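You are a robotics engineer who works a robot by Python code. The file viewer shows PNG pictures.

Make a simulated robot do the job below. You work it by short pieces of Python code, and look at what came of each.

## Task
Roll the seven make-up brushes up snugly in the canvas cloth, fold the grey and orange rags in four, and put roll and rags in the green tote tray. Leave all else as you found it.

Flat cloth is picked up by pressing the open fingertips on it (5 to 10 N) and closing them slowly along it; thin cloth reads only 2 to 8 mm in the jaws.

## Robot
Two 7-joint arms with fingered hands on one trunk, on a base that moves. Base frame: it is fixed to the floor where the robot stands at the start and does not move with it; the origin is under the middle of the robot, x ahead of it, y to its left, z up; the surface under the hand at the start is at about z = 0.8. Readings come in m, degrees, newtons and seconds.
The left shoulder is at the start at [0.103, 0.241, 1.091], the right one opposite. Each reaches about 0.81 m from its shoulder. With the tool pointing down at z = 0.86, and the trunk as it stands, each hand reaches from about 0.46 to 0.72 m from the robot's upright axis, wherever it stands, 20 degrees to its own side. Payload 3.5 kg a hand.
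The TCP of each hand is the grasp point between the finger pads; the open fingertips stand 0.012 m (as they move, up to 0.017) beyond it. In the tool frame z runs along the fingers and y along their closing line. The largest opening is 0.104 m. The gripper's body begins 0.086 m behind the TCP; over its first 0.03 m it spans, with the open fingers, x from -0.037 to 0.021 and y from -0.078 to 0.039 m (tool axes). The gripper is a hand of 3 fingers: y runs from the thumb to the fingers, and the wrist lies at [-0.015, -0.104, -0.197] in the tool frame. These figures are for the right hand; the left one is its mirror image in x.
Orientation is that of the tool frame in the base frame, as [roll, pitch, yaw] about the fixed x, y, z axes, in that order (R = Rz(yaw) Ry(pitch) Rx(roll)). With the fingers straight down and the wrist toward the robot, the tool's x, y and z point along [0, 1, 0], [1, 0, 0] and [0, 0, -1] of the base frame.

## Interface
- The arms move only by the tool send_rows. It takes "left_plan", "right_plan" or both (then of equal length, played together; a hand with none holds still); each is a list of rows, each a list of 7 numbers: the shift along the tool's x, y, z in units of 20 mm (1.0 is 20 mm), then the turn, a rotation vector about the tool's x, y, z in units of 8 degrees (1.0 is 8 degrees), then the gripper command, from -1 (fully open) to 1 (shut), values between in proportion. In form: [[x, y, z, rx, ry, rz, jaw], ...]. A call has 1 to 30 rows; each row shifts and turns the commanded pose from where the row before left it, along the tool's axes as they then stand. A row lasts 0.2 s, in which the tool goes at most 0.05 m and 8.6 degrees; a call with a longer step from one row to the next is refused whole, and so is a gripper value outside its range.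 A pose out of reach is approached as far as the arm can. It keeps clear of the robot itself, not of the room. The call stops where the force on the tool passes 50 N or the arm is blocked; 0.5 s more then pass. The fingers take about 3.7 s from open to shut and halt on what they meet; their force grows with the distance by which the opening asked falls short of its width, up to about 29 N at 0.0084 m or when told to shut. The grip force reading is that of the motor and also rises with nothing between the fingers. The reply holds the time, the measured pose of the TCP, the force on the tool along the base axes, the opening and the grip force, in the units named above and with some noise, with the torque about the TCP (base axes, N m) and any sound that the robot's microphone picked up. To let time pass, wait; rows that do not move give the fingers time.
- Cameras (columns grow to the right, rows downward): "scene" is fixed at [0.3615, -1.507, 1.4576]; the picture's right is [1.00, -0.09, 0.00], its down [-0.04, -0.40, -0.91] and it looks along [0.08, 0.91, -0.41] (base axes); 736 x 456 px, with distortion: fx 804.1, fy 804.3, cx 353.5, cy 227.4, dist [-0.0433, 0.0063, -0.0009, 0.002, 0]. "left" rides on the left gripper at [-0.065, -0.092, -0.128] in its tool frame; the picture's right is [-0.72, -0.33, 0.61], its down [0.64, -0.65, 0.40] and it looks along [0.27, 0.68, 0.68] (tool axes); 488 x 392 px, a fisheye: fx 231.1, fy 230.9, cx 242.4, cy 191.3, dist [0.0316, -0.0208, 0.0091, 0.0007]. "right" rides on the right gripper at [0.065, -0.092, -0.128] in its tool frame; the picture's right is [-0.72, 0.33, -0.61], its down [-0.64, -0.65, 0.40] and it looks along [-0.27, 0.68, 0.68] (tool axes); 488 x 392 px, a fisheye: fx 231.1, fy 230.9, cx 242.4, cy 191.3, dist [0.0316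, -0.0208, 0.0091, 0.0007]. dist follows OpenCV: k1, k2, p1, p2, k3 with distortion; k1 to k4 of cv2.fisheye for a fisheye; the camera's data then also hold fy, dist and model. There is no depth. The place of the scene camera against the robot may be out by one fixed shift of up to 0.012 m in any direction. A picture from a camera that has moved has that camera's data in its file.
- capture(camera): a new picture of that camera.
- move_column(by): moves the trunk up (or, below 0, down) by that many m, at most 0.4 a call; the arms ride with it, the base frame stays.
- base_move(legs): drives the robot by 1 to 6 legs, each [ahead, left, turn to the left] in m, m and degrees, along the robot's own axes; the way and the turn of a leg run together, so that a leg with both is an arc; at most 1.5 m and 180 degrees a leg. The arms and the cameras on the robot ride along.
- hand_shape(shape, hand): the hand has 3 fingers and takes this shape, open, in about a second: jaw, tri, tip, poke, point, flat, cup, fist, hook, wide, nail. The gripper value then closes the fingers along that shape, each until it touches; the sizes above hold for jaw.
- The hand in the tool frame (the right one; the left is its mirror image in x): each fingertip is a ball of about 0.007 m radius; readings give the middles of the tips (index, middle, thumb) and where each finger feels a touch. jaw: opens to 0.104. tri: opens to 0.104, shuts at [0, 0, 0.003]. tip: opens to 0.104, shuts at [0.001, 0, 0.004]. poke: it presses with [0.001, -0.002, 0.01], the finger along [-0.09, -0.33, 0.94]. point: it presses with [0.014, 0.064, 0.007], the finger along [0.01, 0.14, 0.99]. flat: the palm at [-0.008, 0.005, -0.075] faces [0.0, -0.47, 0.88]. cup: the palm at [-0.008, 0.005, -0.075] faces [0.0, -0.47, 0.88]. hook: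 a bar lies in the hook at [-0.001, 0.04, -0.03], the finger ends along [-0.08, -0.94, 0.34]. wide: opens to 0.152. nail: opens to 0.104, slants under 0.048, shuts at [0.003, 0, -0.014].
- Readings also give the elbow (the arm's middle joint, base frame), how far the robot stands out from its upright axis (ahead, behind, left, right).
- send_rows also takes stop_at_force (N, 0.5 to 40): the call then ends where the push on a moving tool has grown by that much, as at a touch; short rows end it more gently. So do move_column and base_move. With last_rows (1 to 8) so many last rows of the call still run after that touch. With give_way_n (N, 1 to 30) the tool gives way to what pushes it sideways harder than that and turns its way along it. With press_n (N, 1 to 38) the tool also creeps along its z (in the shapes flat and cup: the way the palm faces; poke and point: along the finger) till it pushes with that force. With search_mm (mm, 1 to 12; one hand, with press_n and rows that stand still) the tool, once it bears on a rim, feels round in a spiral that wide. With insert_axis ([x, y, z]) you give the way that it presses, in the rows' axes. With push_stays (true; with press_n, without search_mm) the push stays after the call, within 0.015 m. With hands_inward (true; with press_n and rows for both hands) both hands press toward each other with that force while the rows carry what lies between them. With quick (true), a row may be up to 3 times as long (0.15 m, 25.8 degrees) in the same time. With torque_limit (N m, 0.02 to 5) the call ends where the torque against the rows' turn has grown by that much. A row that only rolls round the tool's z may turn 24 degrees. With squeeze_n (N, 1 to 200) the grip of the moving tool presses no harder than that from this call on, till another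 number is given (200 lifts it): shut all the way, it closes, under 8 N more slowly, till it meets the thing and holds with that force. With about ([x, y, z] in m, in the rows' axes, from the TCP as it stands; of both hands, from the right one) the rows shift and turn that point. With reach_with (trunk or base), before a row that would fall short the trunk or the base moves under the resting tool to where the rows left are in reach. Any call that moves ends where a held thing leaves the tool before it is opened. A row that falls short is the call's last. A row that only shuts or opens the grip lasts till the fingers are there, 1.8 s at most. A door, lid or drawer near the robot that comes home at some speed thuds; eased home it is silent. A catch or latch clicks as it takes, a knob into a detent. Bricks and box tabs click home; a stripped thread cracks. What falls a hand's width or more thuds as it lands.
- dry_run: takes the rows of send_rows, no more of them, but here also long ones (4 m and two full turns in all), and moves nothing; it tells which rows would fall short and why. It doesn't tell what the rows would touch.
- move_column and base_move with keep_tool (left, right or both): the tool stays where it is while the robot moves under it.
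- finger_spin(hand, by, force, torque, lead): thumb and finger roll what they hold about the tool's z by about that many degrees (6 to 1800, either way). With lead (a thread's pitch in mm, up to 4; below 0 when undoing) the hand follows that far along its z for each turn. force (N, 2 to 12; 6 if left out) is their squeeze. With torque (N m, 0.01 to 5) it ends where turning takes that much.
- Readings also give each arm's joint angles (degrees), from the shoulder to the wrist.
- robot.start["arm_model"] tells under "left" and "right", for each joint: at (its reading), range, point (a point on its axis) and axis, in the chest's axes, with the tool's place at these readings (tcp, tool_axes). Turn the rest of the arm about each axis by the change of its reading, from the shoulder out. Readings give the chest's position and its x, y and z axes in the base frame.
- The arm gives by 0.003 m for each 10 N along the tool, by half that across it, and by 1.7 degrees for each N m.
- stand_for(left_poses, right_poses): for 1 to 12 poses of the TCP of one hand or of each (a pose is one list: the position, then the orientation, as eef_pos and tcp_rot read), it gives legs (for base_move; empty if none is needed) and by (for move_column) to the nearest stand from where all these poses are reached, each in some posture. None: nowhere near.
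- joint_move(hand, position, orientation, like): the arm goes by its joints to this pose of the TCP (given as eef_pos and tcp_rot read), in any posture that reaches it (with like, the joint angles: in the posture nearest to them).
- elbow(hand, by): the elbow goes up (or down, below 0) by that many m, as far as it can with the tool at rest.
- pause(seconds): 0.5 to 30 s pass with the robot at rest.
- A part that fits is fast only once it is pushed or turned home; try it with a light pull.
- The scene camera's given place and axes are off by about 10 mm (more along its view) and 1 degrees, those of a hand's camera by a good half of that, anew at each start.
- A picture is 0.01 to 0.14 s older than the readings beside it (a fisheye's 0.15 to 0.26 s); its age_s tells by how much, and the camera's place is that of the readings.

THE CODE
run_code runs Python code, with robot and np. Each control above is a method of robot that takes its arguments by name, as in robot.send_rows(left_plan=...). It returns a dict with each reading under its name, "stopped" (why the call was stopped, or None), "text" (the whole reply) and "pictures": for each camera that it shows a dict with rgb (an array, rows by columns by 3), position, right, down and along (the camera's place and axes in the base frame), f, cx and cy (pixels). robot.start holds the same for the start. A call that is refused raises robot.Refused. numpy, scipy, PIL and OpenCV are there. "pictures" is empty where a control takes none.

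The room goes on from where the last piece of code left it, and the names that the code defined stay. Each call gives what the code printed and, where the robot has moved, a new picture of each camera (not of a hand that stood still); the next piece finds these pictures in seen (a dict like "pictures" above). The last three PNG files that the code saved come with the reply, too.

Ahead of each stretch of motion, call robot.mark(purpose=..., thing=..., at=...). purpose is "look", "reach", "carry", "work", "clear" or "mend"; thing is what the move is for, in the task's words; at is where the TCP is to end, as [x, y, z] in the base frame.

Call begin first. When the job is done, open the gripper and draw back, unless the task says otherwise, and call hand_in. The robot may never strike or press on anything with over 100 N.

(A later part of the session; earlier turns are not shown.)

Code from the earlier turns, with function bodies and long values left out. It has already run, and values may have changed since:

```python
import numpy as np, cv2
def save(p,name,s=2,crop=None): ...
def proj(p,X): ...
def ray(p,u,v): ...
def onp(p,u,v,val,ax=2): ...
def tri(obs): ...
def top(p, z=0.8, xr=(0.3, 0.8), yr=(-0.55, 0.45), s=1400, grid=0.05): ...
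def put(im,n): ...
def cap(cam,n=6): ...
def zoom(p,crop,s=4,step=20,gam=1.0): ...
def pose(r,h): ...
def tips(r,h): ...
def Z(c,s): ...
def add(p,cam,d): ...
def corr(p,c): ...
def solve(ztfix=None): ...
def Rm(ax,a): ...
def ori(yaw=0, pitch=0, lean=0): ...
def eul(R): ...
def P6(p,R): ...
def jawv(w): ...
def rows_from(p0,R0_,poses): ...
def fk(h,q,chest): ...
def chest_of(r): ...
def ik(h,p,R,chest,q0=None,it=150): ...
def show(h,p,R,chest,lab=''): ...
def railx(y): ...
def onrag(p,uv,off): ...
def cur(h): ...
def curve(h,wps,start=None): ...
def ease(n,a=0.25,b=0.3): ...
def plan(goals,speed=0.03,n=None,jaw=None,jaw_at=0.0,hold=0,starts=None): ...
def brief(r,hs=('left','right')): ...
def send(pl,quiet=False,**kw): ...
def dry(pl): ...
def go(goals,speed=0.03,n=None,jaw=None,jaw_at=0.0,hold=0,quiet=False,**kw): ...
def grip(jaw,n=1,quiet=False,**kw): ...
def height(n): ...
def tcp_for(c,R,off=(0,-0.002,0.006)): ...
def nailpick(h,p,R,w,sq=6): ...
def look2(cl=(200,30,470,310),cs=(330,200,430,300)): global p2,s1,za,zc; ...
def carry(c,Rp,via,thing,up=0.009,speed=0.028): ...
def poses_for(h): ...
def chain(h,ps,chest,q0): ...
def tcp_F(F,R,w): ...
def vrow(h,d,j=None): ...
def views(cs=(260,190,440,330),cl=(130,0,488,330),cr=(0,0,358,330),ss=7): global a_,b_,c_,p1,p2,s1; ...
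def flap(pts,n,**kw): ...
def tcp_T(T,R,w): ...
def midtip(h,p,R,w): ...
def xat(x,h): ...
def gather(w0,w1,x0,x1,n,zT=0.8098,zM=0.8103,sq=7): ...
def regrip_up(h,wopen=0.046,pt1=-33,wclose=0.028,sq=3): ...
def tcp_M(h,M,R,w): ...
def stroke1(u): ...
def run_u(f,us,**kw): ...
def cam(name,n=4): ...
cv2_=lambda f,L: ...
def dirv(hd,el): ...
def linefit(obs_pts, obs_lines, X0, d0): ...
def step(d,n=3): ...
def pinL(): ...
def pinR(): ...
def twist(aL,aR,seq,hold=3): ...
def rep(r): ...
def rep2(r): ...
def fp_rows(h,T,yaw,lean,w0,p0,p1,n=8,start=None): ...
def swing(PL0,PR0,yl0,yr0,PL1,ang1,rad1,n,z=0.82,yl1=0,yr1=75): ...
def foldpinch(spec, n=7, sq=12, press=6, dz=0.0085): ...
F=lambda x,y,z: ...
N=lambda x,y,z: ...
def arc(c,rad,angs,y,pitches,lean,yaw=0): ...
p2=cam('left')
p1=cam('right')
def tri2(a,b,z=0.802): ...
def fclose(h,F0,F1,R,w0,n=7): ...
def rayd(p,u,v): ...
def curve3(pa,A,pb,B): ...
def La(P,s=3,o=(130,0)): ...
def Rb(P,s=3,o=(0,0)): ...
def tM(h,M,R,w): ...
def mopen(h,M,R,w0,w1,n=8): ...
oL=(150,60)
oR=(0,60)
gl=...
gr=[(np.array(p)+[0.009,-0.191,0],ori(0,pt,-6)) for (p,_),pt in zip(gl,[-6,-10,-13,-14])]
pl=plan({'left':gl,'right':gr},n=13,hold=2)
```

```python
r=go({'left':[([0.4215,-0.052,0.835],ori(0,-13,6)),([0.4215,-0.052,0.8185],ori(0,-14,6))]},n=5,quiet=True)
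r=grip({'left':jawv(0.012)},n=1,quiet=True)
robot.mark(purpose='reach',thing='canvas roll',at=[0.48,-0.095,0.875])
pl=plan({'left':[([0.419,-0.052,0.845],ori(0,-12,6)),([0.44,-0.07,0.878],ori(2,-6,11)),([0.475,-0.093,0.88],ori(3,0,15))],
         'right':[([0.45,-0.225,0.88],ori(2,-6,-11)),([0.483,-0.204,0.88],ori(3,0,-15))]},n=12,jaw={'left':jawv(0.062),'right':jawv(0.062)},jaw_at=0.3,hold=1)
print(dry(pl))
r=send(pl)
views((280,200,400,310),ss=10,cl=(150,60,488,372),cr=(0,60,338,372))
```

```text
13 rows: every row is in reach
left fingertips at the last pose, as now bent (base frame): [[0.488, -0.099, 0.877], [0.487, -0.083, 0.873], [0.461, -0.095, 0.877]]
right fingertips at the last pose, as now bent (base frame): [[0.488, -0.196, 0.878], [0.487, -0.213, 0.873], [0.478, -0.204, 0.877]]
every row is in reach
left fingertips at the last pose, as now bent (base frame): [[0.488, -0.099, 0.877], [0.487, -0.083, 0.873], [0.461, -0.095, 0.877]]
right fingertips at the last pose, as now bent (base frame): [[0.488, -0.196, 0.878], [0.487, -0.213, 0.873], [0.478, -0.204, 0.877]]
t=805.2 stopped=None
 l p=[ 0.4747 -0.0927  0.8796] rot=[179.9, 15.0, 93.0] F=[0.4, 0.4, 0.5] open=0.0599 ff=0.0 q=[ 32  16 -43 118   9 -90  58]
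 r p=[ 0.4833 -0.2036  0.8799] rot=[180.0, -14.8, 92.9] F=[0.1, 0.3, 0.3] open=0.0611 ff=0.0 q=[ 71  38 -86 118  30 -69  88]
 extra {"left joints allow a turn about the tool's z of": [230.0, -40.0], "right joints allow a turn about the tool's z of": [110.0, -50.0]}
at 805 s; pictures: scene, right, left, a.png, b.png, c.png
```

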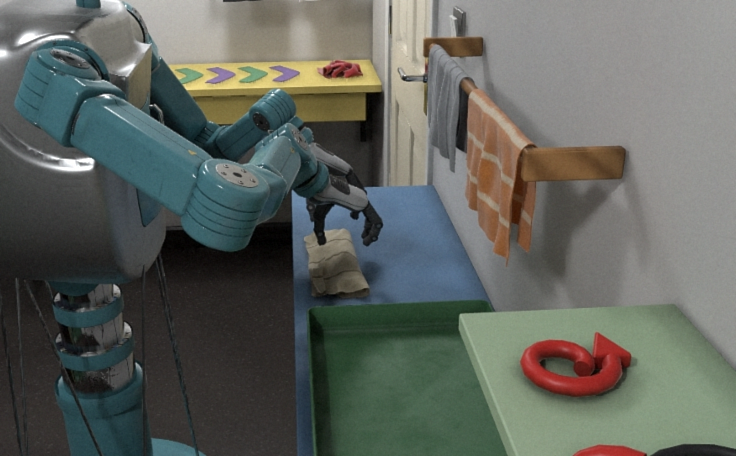

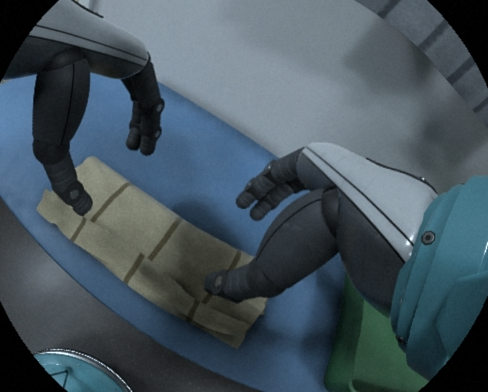

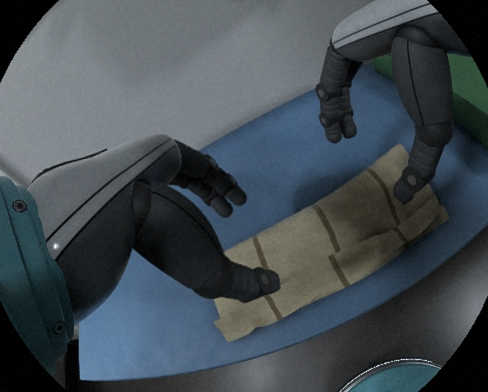

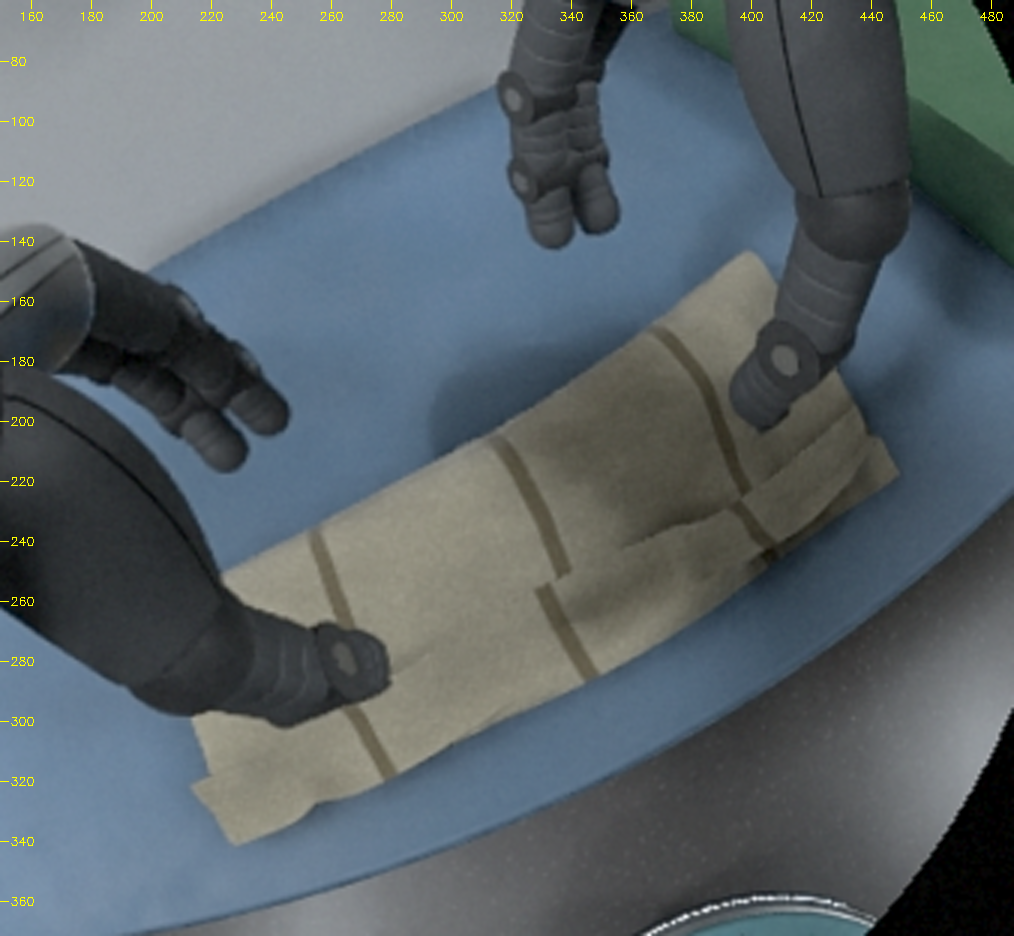

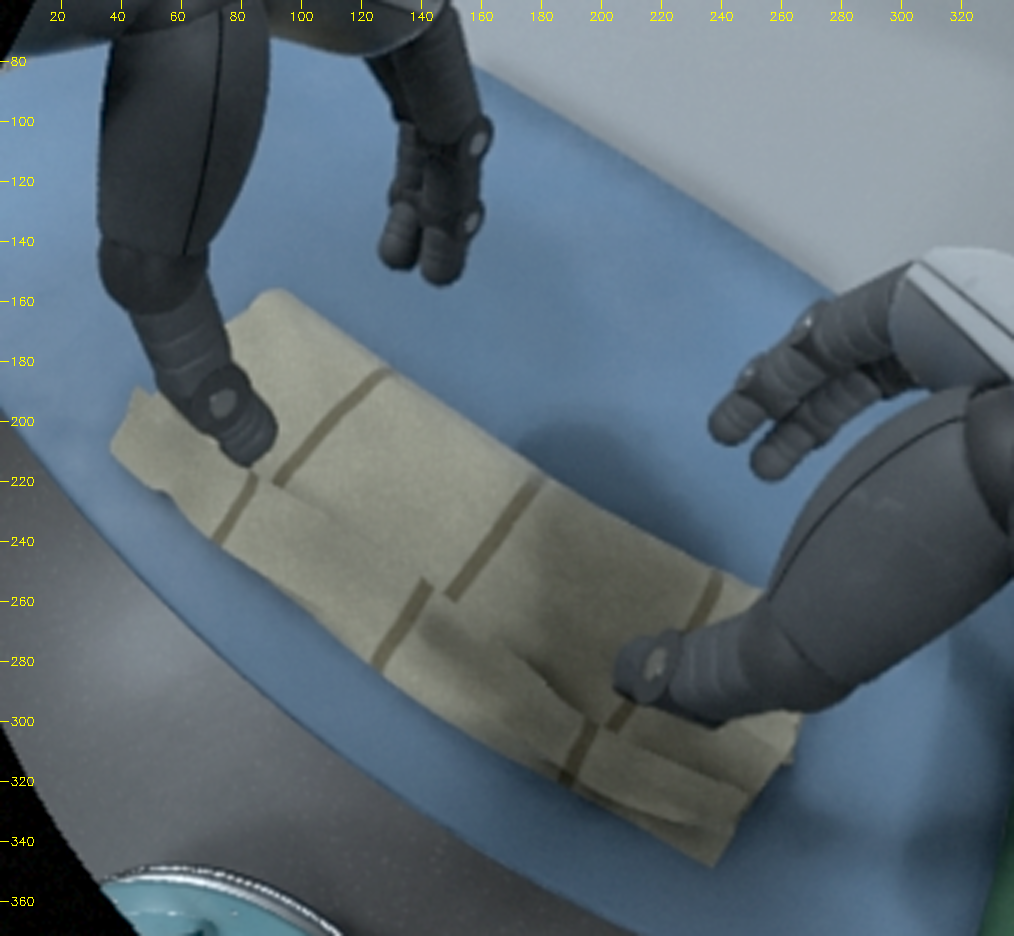

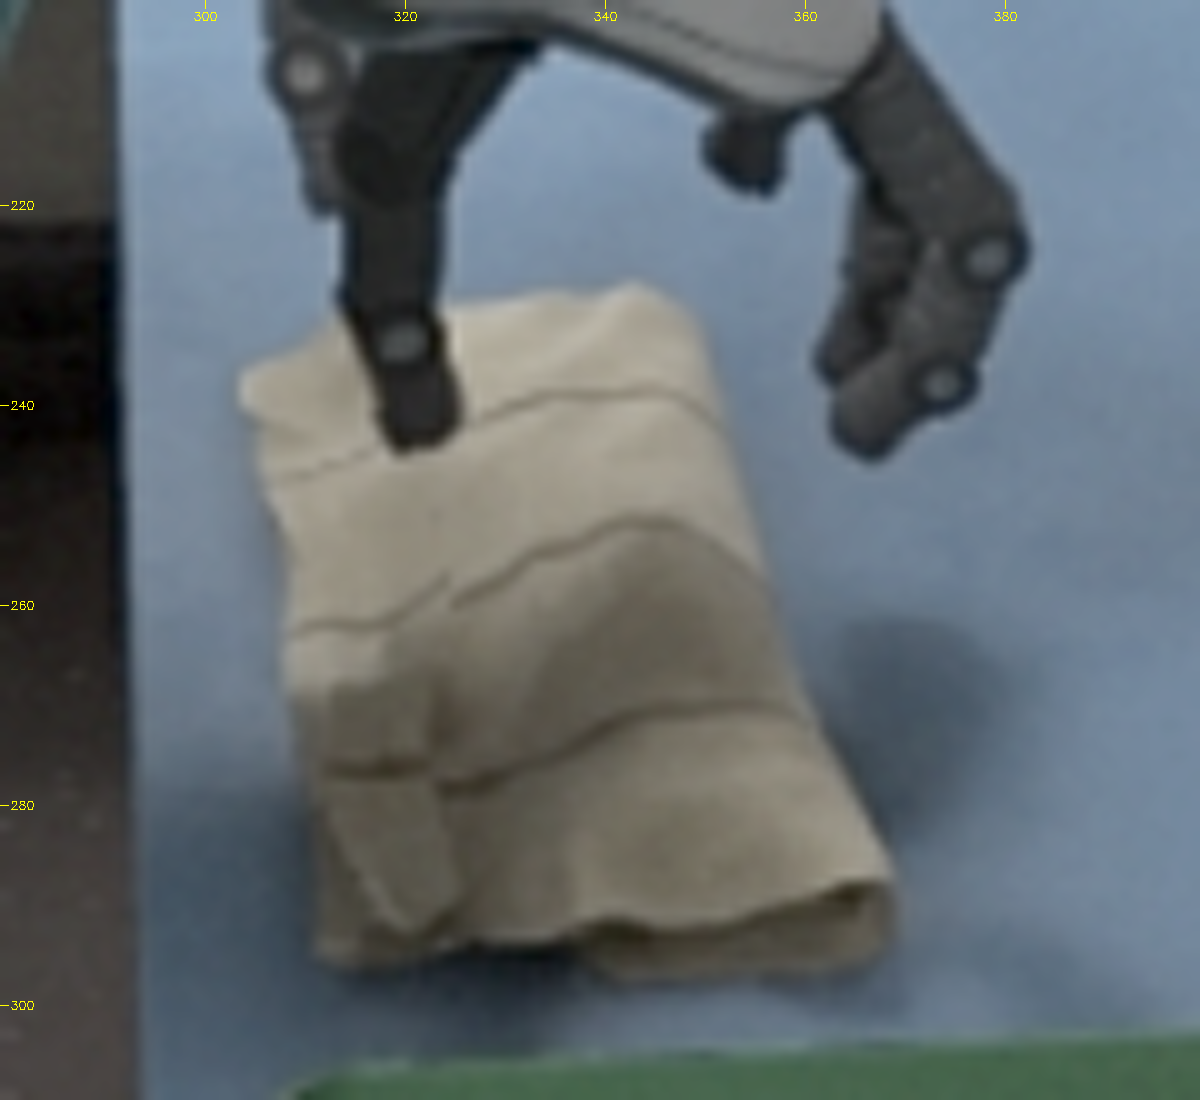

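```python
oL=(150,60);oR=(0,60)
print('mid main',curve3(p2,La([(497,438),(520,470),(540,510),(555,545),(565,573)],3,oL),p1,Rb([(538,478),(512,508),(488,545),(465,577),(450,598)],3,oR)).round(4))
print('mid hem',curve3(p2,La([(542,590),(557,620),(575,650),(592,680)],3,oL),p1,Rb([(428,580),(410,615),(393,643),(377,667)],3,oR)).round(4))
print('R main',curve3(p2,La([(660,328),(690,362),(712,402),(727,450),(746,492)],3,oL),p1,Rb([(718,572),(708,600),(692,630),(660,672),(630,705),(612,728)],3,oR)).round(4))
print('R hem',curve3(p2,La([(737,504),(755,530),(773,557)],3,oL),p1,Rb([(592,722),(580,755),(565,783)],3,oR)).round(4))
print('L main',curve3(p2,La([(313,532),(330,580),(347,622)],3,oL),p1,Rb([(385,371),(350,398),(315,435),(277,484)],3,oR)).round(4))
print('L hem',curve3(p2,La([(350,708),(370,745),(390,778)],3,oL),p1,Rb([(253,474),(237,508),(217,541)],3,oR)).round(4))
A=top(p2,0.81,(0.38,0.56),(-0.31,0.02),2600,0.02);B=top(p1,0.81,(0.38,0.56),(-0.31,0.02),2600,0.02)
put(np.hstack([A,B]),'a.png')
```

```text
mid main [[ 0.498  -0.1541  0.8337  0.0001]
 [ 0.4813 -0.1538  0.8393  0.    ]
 [ 0.4697 -0.1535  0.8332  0.0001]
 [ 0.4604 -0.1528  0.8268  0.    ]
 [ 0.4535 -0.152   0.8205  0.    ]]
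mid hem [[ 0.4516 -0.1434  0.8227  0.    ]
 [ 0.4436 -0.1436  0.8149  0.0001]
 [ 0.4335 -0.1442  0.8123  0.    ]
 [ 0.4231 -0.1445  0.8114  0.0001]]
R main [[ 0.5026 -0.2201  0.8345  0.    ]
 [ 0.4883 -0.2218  0.8303  0.0001]
 [ 0.475  -0.2212  0.8242  0.0001]
 [ 0.4632 -0.22    0.812   0.0001]
 [ 0.4483 -0.2168  0.8105  0.0001]]
R hem [[ 0.4433 -0.2081  0.8196  0.001 ]
 [ 0.4353 -0.21    0.814   0.    ]
 [ 0.4257 -0.2111  0.8105  0.0001]]
L main [[ 0.5015 -0.0887  0.8299  0.0003]
 [ 0.4801 -0.0894  0.8359  0.    ]
 [ 0.4656 -0.0894  0.8353  0.    ]]
L hem [[ 0.4433 -0.08    0.8294  0.    ]
 [ 0.4334 -0.0792  0.819   0.    ]
 [ 0.4221 -0.0808  0.8172  0.    ]]
at 805 s; pictures: a.png
```

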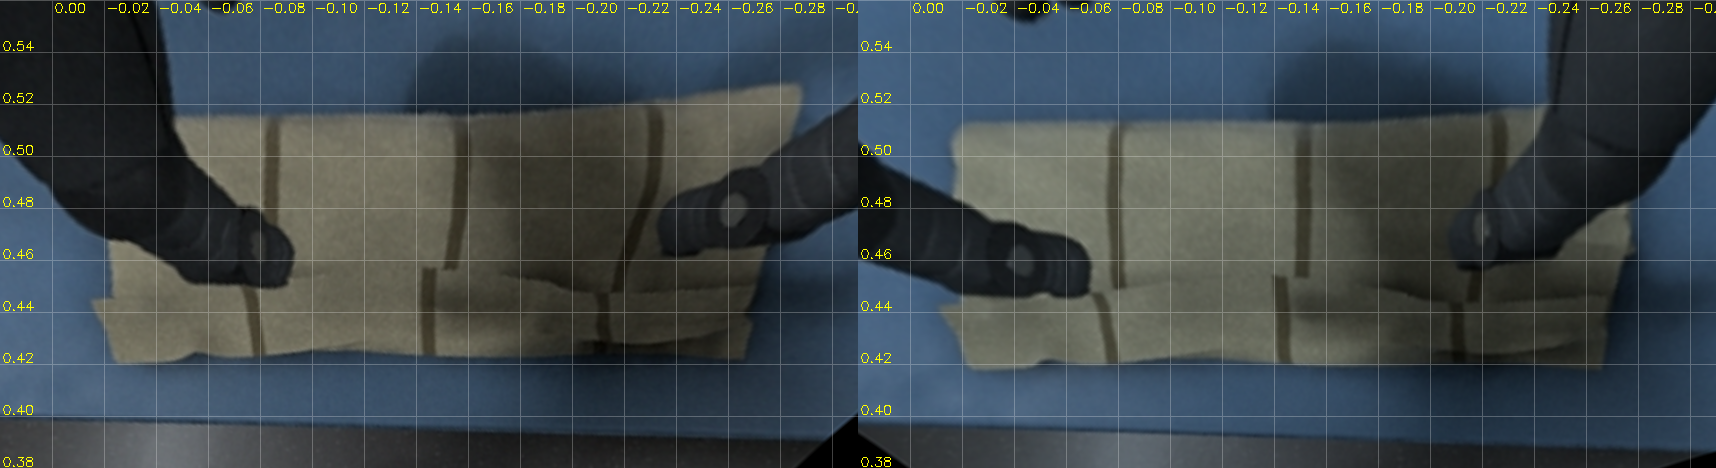

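```python
robot.mark(purpose='reach',thing='canvas roll',at=[0.481,-0.095,0.816])
def pose_TF(T,F,yaw,lean):
    # T thumb centre (x,z), F finger centre (x,z) -> pitch, opening
    d=np.array(F)-np.array(T);L=np.hypot(d[0],d[1]/np.cos(np.radians(lean)))
    return np.degrees(np.arcsin(-d[1]/np.cos(np.radians(lean))/L)),L-0.0145
def seq_TF(h,y,yaw,lean,pts,sub=2):
    P=np.array(pts,float);out=[]
    for a,b in zip(P[:-1],P[1:]):
        for k in range(1,sub+1):
            q=a+(b-a)*k/sub;pt,ww=pose_TF(q[:2],q[2:],yaw,lean);R=ori(yaw,pt,lean)
            mid=np.array([(q[0]+q[2])/2,y,(q[1]+q[3])/2]);out.append((mid-R@np.array([0,0,0.0032]),R,jawv(ww)))
    return out
PL=[(0.437,0.877,0.511,0.877),(0.455,0.866,0.519,0.850),(0.461,0.848,0.520,0.826),(0.459,0.839,0.519,0.817),(0.452,0.831,0.518,0.8145),(0.4475,0.821,0.517,0.813),(0.446,0.8115,0.517,0.8125)]
PR=[(0.445,0.877,0.520,0.877),(0.462,0.863,0.526,0.850),(0.468,0.842,0.526,0.826),(0.467,0.832,0.525,0.817),(0.461,0.825,0.524,0.8145),(0.4565,0.818,0.523,0.813),(0.455,0.8115,0.523,0.8125)]
sl=seq_TF('left',-0.096,3,15,PL);sr=seq_TF('right',-0.202,3,-15,PR)
pl={'left_plan':rows_from(*cur('left'),sl+[sl[-1]]*2),'right_plan':rows_from(*cur('right'),sr+[sr[-1]]*2)}
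print(np.abs(np.array(pl['left_plan'])).max(0),dry(pl))
r=send(pl)
for h in ('left','right'): print(tips(r,h).round(4).tolist())
views((280,200,400,310),ss=10,cl=(150,60,488,372),cr=(0,60,338,372))
```

```text
14 rows: every row is in reach
left fingertips at the last pose, as now bent (base frame): [[0.52, -0.1, 0.814], [0.518, -0.084, 0.809], [0.443, -0.098, 0.812]]
right fingertips at the last pose, as now bent (base frame): [[0.526, -0.194, 0.813], [0.527, -0.21, 0.809], [0.45, -0.204, 0.812]]
[0.1215 0.3995 0.4725 0.9256 0.0002 0.248  0.0867] every row is in reach
left fingertips at the last pose, as now bent (base frame): [[0.52, -0.1, 0.814], [0.518, -0.084, 0.809], [0.443, -0.098, 0.812]]
right fingertips at the last pose, as now bent (base frame): [[0.526, -0.194, 0.813], [0.527, -0.21, 0.809], [0.45, -0.204, 0.812]]
t=808.1 stopped=None
 l p=[ 0.4817 -0.0949  0.8152] rot=[179.2, 14.8, 92.7] F=[0.3, 0.7, 1.2] open=0.0559 ff=0.0 q=[ 31  20 -49 110   6 -77  62]
 r p=[ 0.489  -0.2026  0.8151] rot=[179.3, -15.0, 93.3] F=[0.6, 0.8, 1.3] open=0.0525 ff=0.0 q=[ 64  36 -88 109  22 -61  89]
 extra {'left_mean force': [0.43, 0.69, 0.72], 'left_touch': [None, [0.0148, 0.034, 0.0113], None], 'right_mean force': [0.84, 0.76, 1.46], "left joints allow a turn about the tool's z of": [220.0, -70.0], "right joints allow a turn about the tool's z of": [120.0, -360.0]}
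[[0.5177, -0.0997, 0.8133], [0.5162, -0.0832, 0.8095], [0.4461, -0.0972, 0.812]]
[[0.5208, -0.1935, 0.8126], [0.524, -0.2105, 0.8076], [0.4551, -0.2038, 0.811]]
at 808 s; pictures: scene, right, left, a.png, b.png, c.png
```

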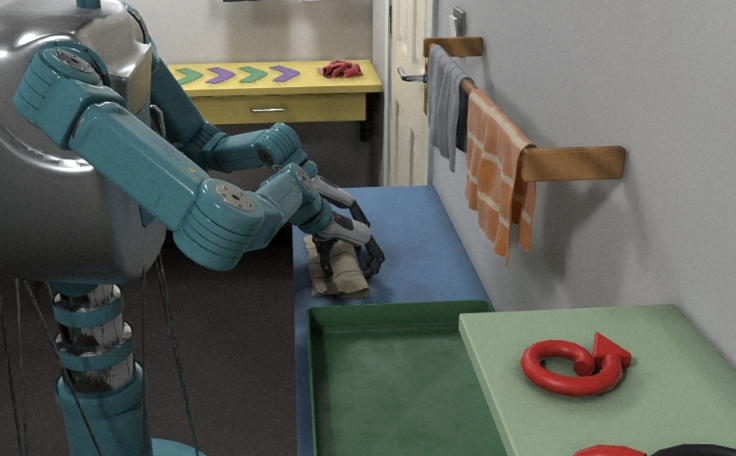

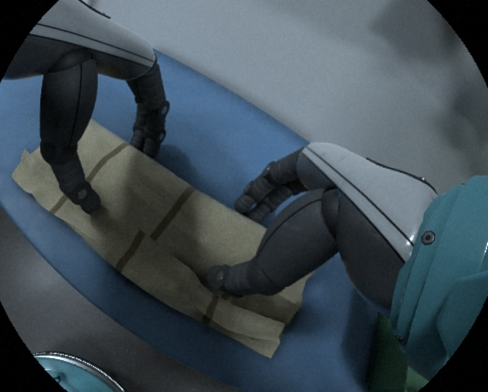

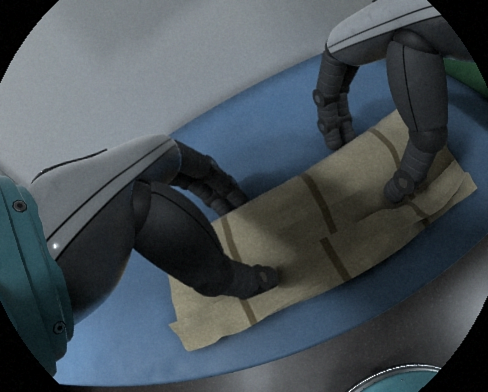

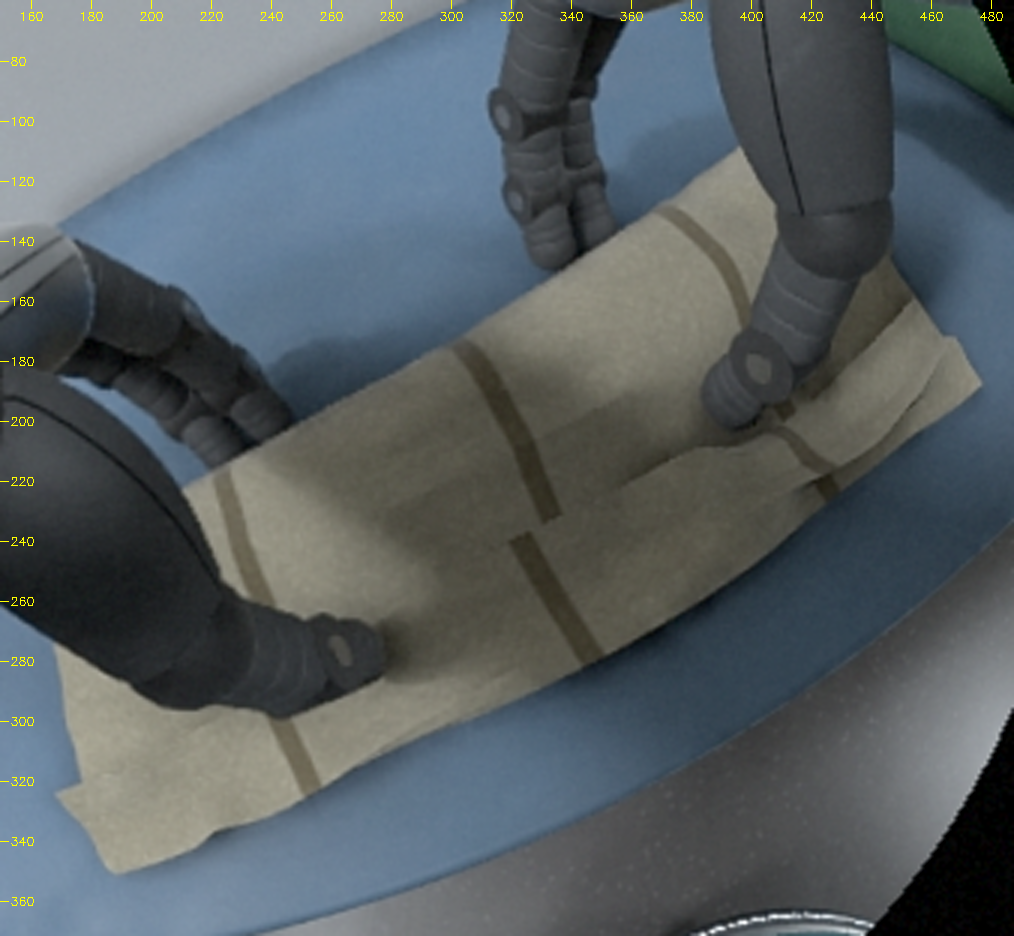

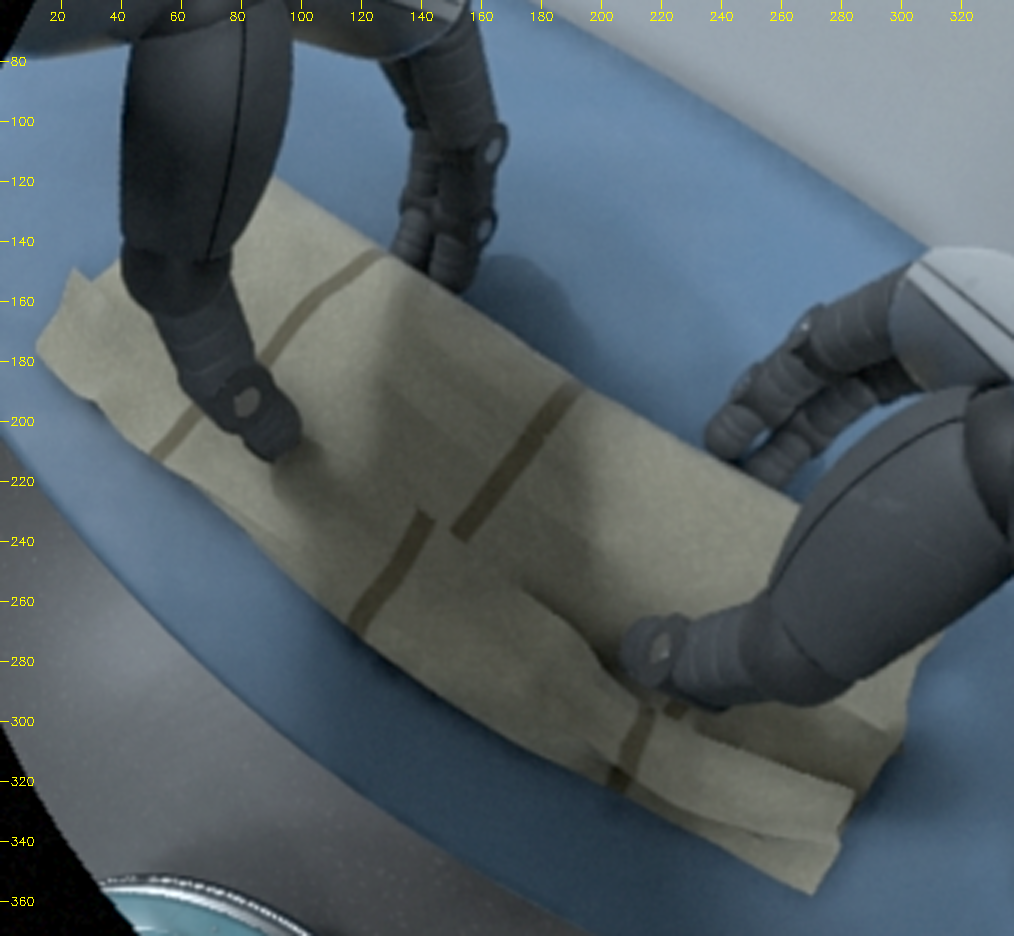

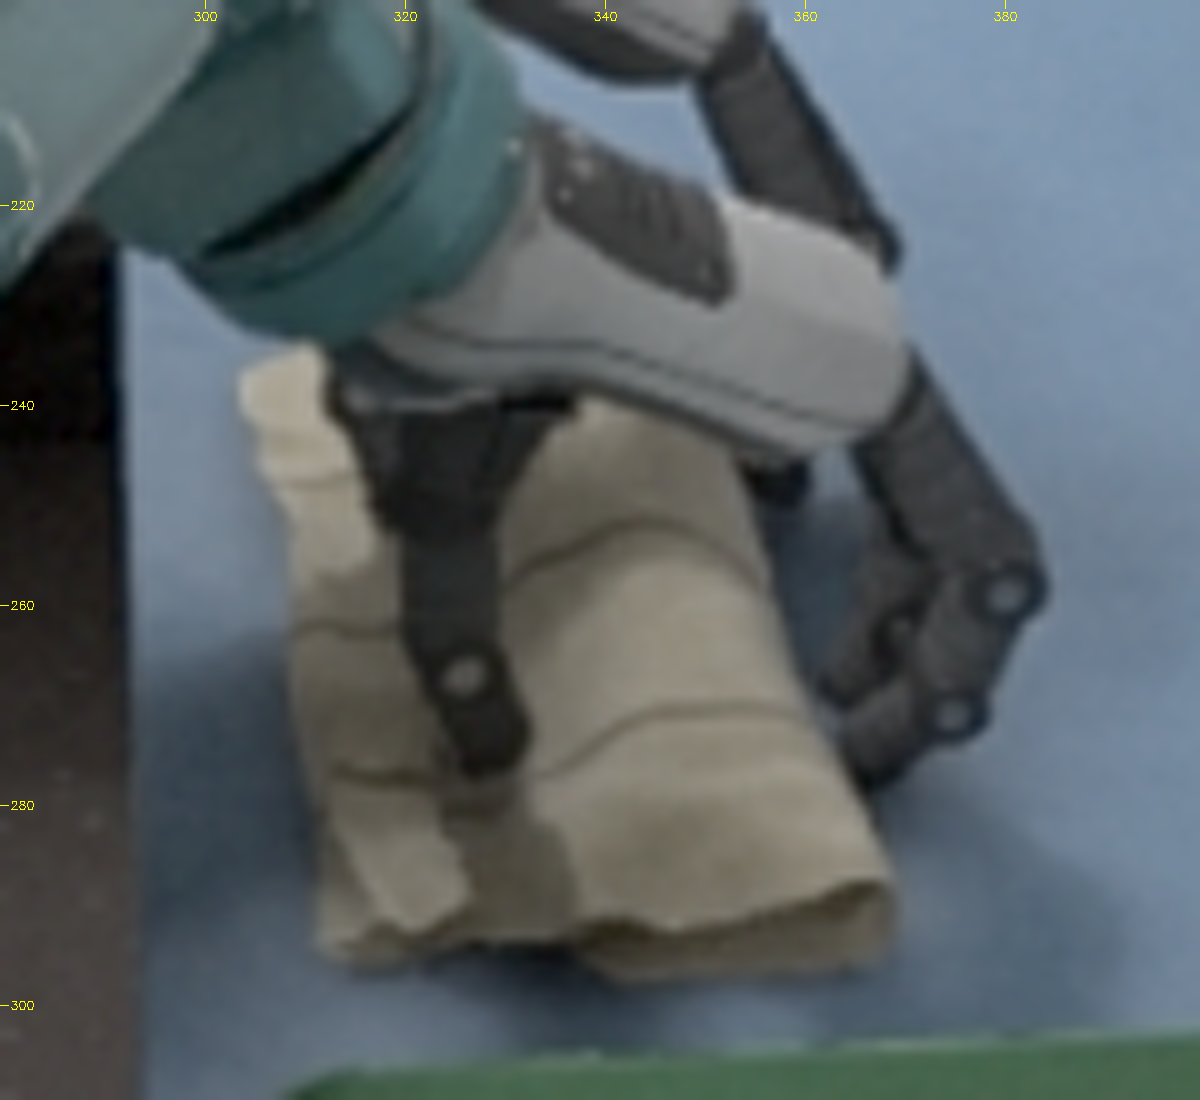

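```python
PL=[(0.446,0.812,0.517,0.8128),(0.445,0.825,0.517,0.813),(0.451,0.833,0.516,0.8135),(0.459,0.831,0.515,0.8135),(0.461,0.821,0.514,0.813),(0.461,0.8135,0.513,0.8128)]
PR=[(0.455,0.8115,0.523,0.8128),(0.455,0.8115,0.523,0.8128),(0.456,0.812,0.523,0.8128),(0.461,0.8125,0.522,0.8128),(0.466,0.813,0.521,0.8128),(0.467,0.813,0.519,0.8128)]
sl=seq_TF('left',-0.096,3,15,PL);sr=seq_TF('right',-0.202,3,-15,PR)
pl={'left_plan':rows_from(*cur('left'),sl+[sl[-1]]*2),'right_plan':rows_from(*cur('right'),sr+[sr[-1]]*2)}
r=send(pl,squeeze_n=6,stop_at_force=9)
for h in ('left','right'): print(tips(r,h).round(4).tolist())
views((280,200,400,310),ss=10,cl=(150,60,488,372),cr=(0,60,338,372))
```

```text
t=811.3 stopped=stopped in row 12 (right hand): the force on the tool changed by as much as was asked; the commanded pose now lies on the row's line, as far along as the tool got
 l p=[ 0.4864 -0.0959  0.8206] rot=[-179.4, 15.1, 93.3] F=[0.6, 0.7, 2.1] open=0.0292 ff=1.5 q=[ 32  19 -49 109   9 -78  62]
 r p=[ 0.4944 -0.2021  0.8215] rot=[179.9, -15.0, 93.2] F=[0.6, -0.2, 3.3] open=0.0344 ff=2.0 q=[ 65  36 -88 109  24 -61  88]
 extra {'left_mean force': [0.23, 1.66, 5.35], 'right_mean force': [-0.89, 0.08, 7.6], 'right_touch': [None, None, [-0.0055, -0.0242, 0.0108]], "left joints allow a turn about the tool's z of": [220.0, -60.0], "right joints allow a turn about the tool's z of": [130.0, -50.0], 'stopped in row 12 (right hand)': "the force on the tool changed by as much as was asked; the commanded pose now lies on the row's line, as far along as the tool got"}
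[[0.509, -0.1005, 0.8185], [0.5097, -0.0851, 0.8138], [0.466, -0.0991, 0.8181]]
[[0.5165, -0.1933, 0.8194], [0.5217, -0.2102, 0.8145], [0.4713, -0.2009, 0.8195]]
at 812 s; pictures: scene, right, left, a.png, b.png, c.png
```

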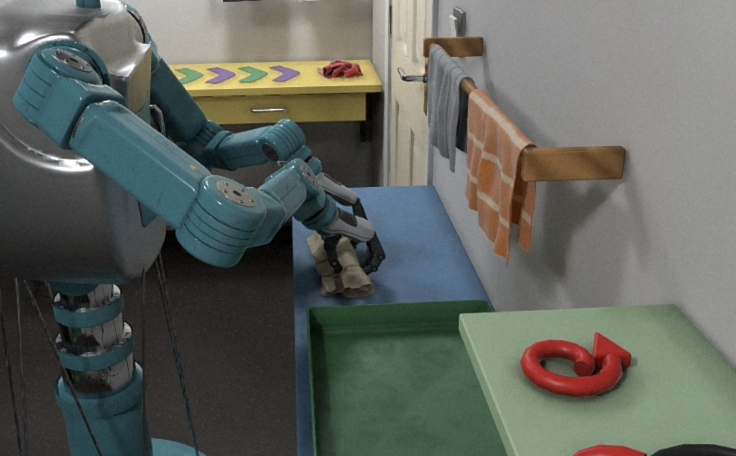

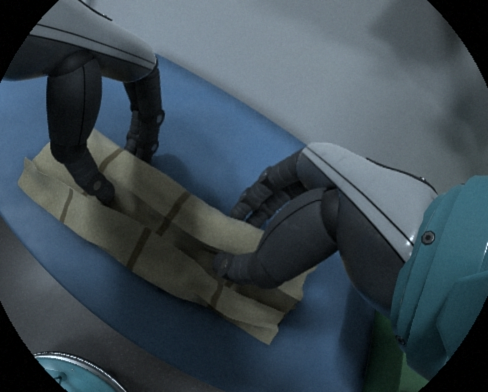

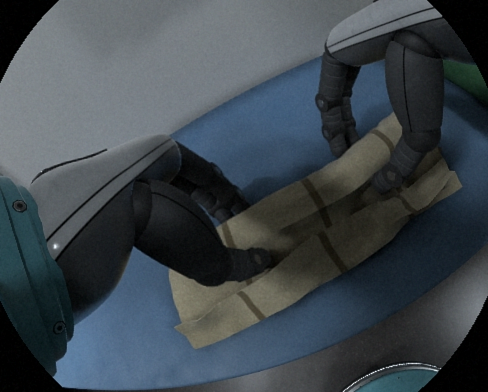

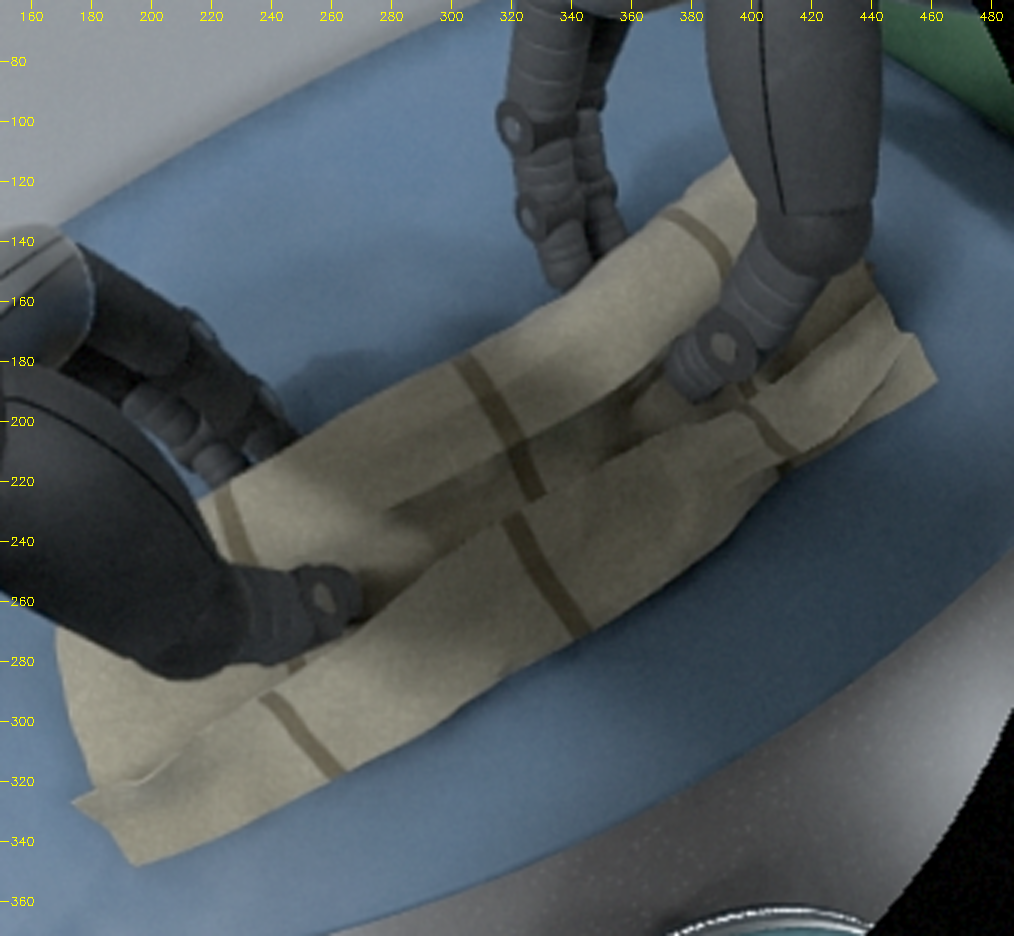

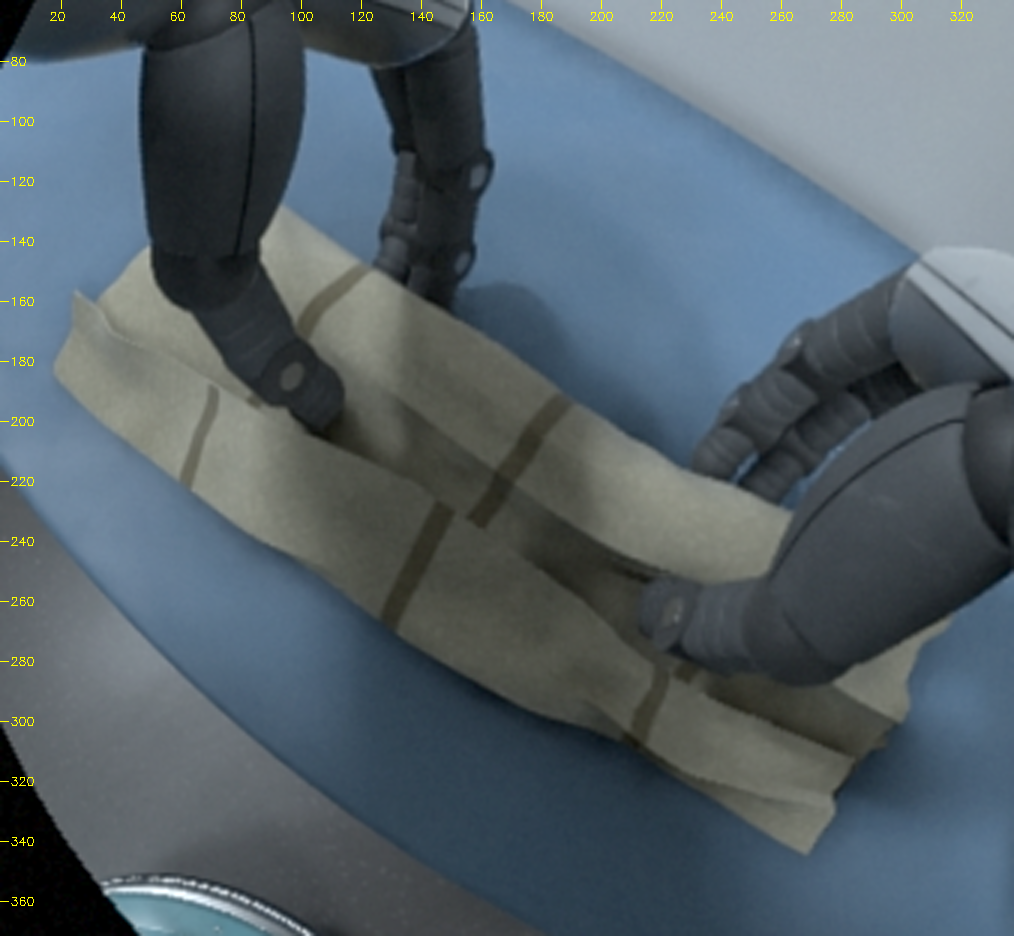

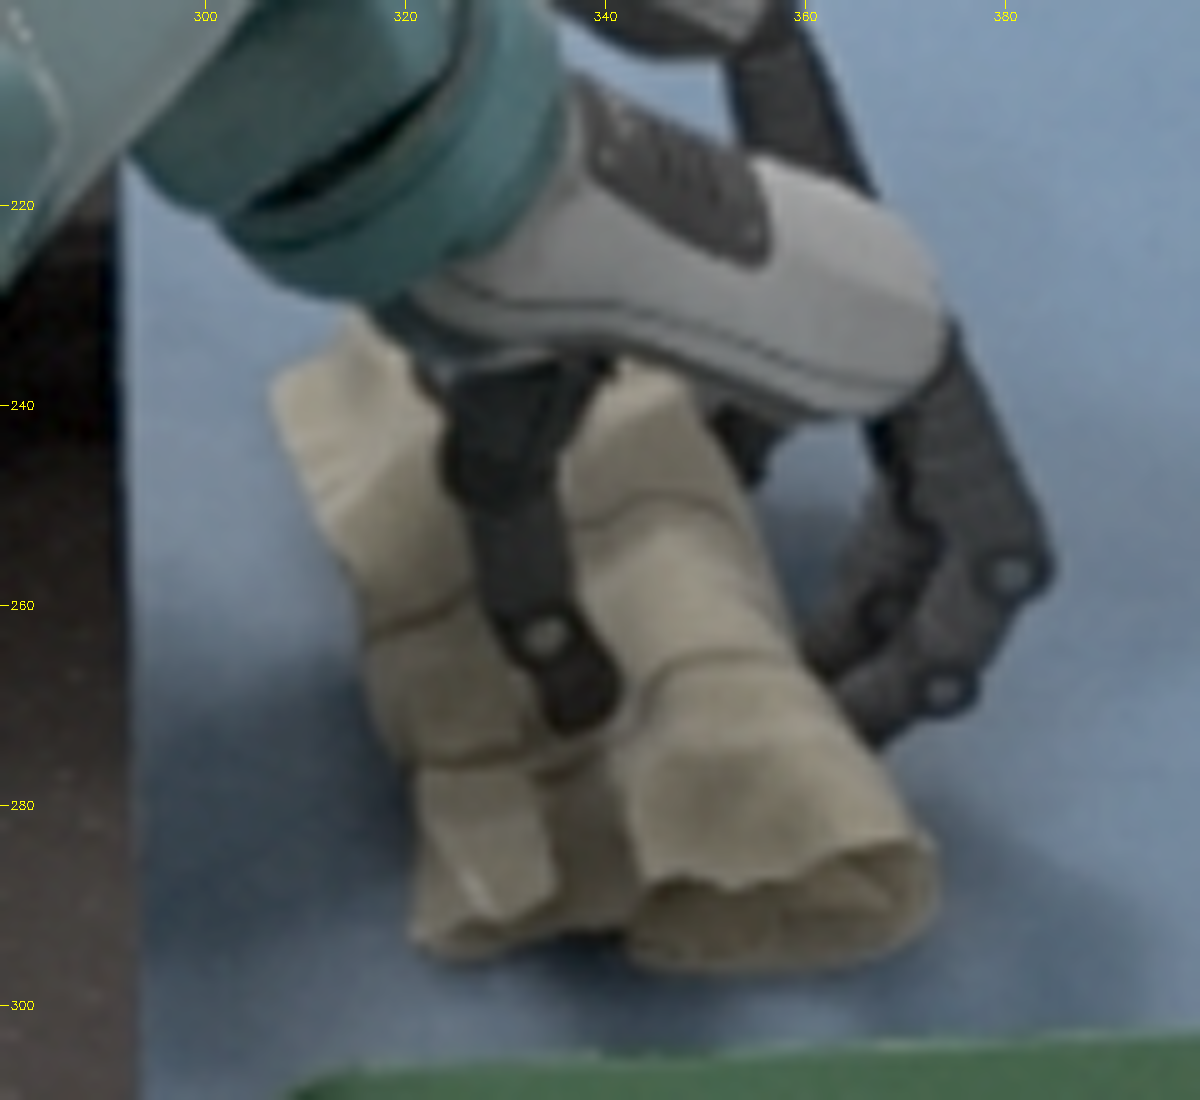

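```python
robot.mark(purpose='mend',thing='canvas roll',at=[0.481,-0.095,0.814])
PL=[(0.466,0.819,0.511,0.817),(0.455,0.819,0.514,0.815),(0.447,0.815,0.516,0.8135),(0.445,0.8105,0.516,0.813)]
PR=[(0.471,0.820,0.518,0.817),(0.461,0.820,0.521,0.815),(0.453,0.816,0.523,0.8135),(0.451,0.8105,0.523,0.813)]
sl=seq_TF('left',-0.096,3,15,PL);sr=seq_TF('right',-0.202,3,-15,PR)
pl={'left_plan':rows_from(*cur('left'),sl+[sl[-1]]*2),'right_plan':rows_from(*cur('right'),sr+[sr[-1]]*2)}
r=send(pl)
for h in ('left','right'): print(tips(r,h).round(4).tolist())
views((280,200,400,310),ss=10,cl=(150,60,488,372),cr=(0,60,338,372))
```

```text
t=814.2 stopped=None
 l p=[ 0.4809 -0.0954  0.8156] rot=[178.1, 15.2, 92.6] F=[1.0, 0.8, 6.2] open=0.0599 ff=0.1 q=[ 30  20 -50 110   5 -76  63]
 r p=[ 0.4861 -0.2029  0.8139] rot=[177.8, -15.3, 93.7] F=[0.0, 0.5, 3.2] open=0.0566 ff=0.1 q=[ 62  36 -88 110  19 -61  90]
 extra {'left_mean force': [1.86, 0.99, 6.58], 'right_mean force': [0.12, 0.14, 3.49], 'right_touch': [None, [-0.0153, 0.0355, 0.0122], None], "left joints allow a turn about the tool's z of": [220.0, -70.0], "right joints allow a turn about the tool's z of": [120.0, -360.0]}
[[0.5163, -0.0997, 0.8141], [0.5159, -0.0837, 0.8093], [0.441, -0.0979, 0.811]]
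[[0.5222, -0.1934, 0.8129], [0.5231, -0.2105, 0.8088], [0.4501, -0.2044, 0.8097]]
at 814 s; pictures: scene, right, left, a.png, b.png, c.png
```

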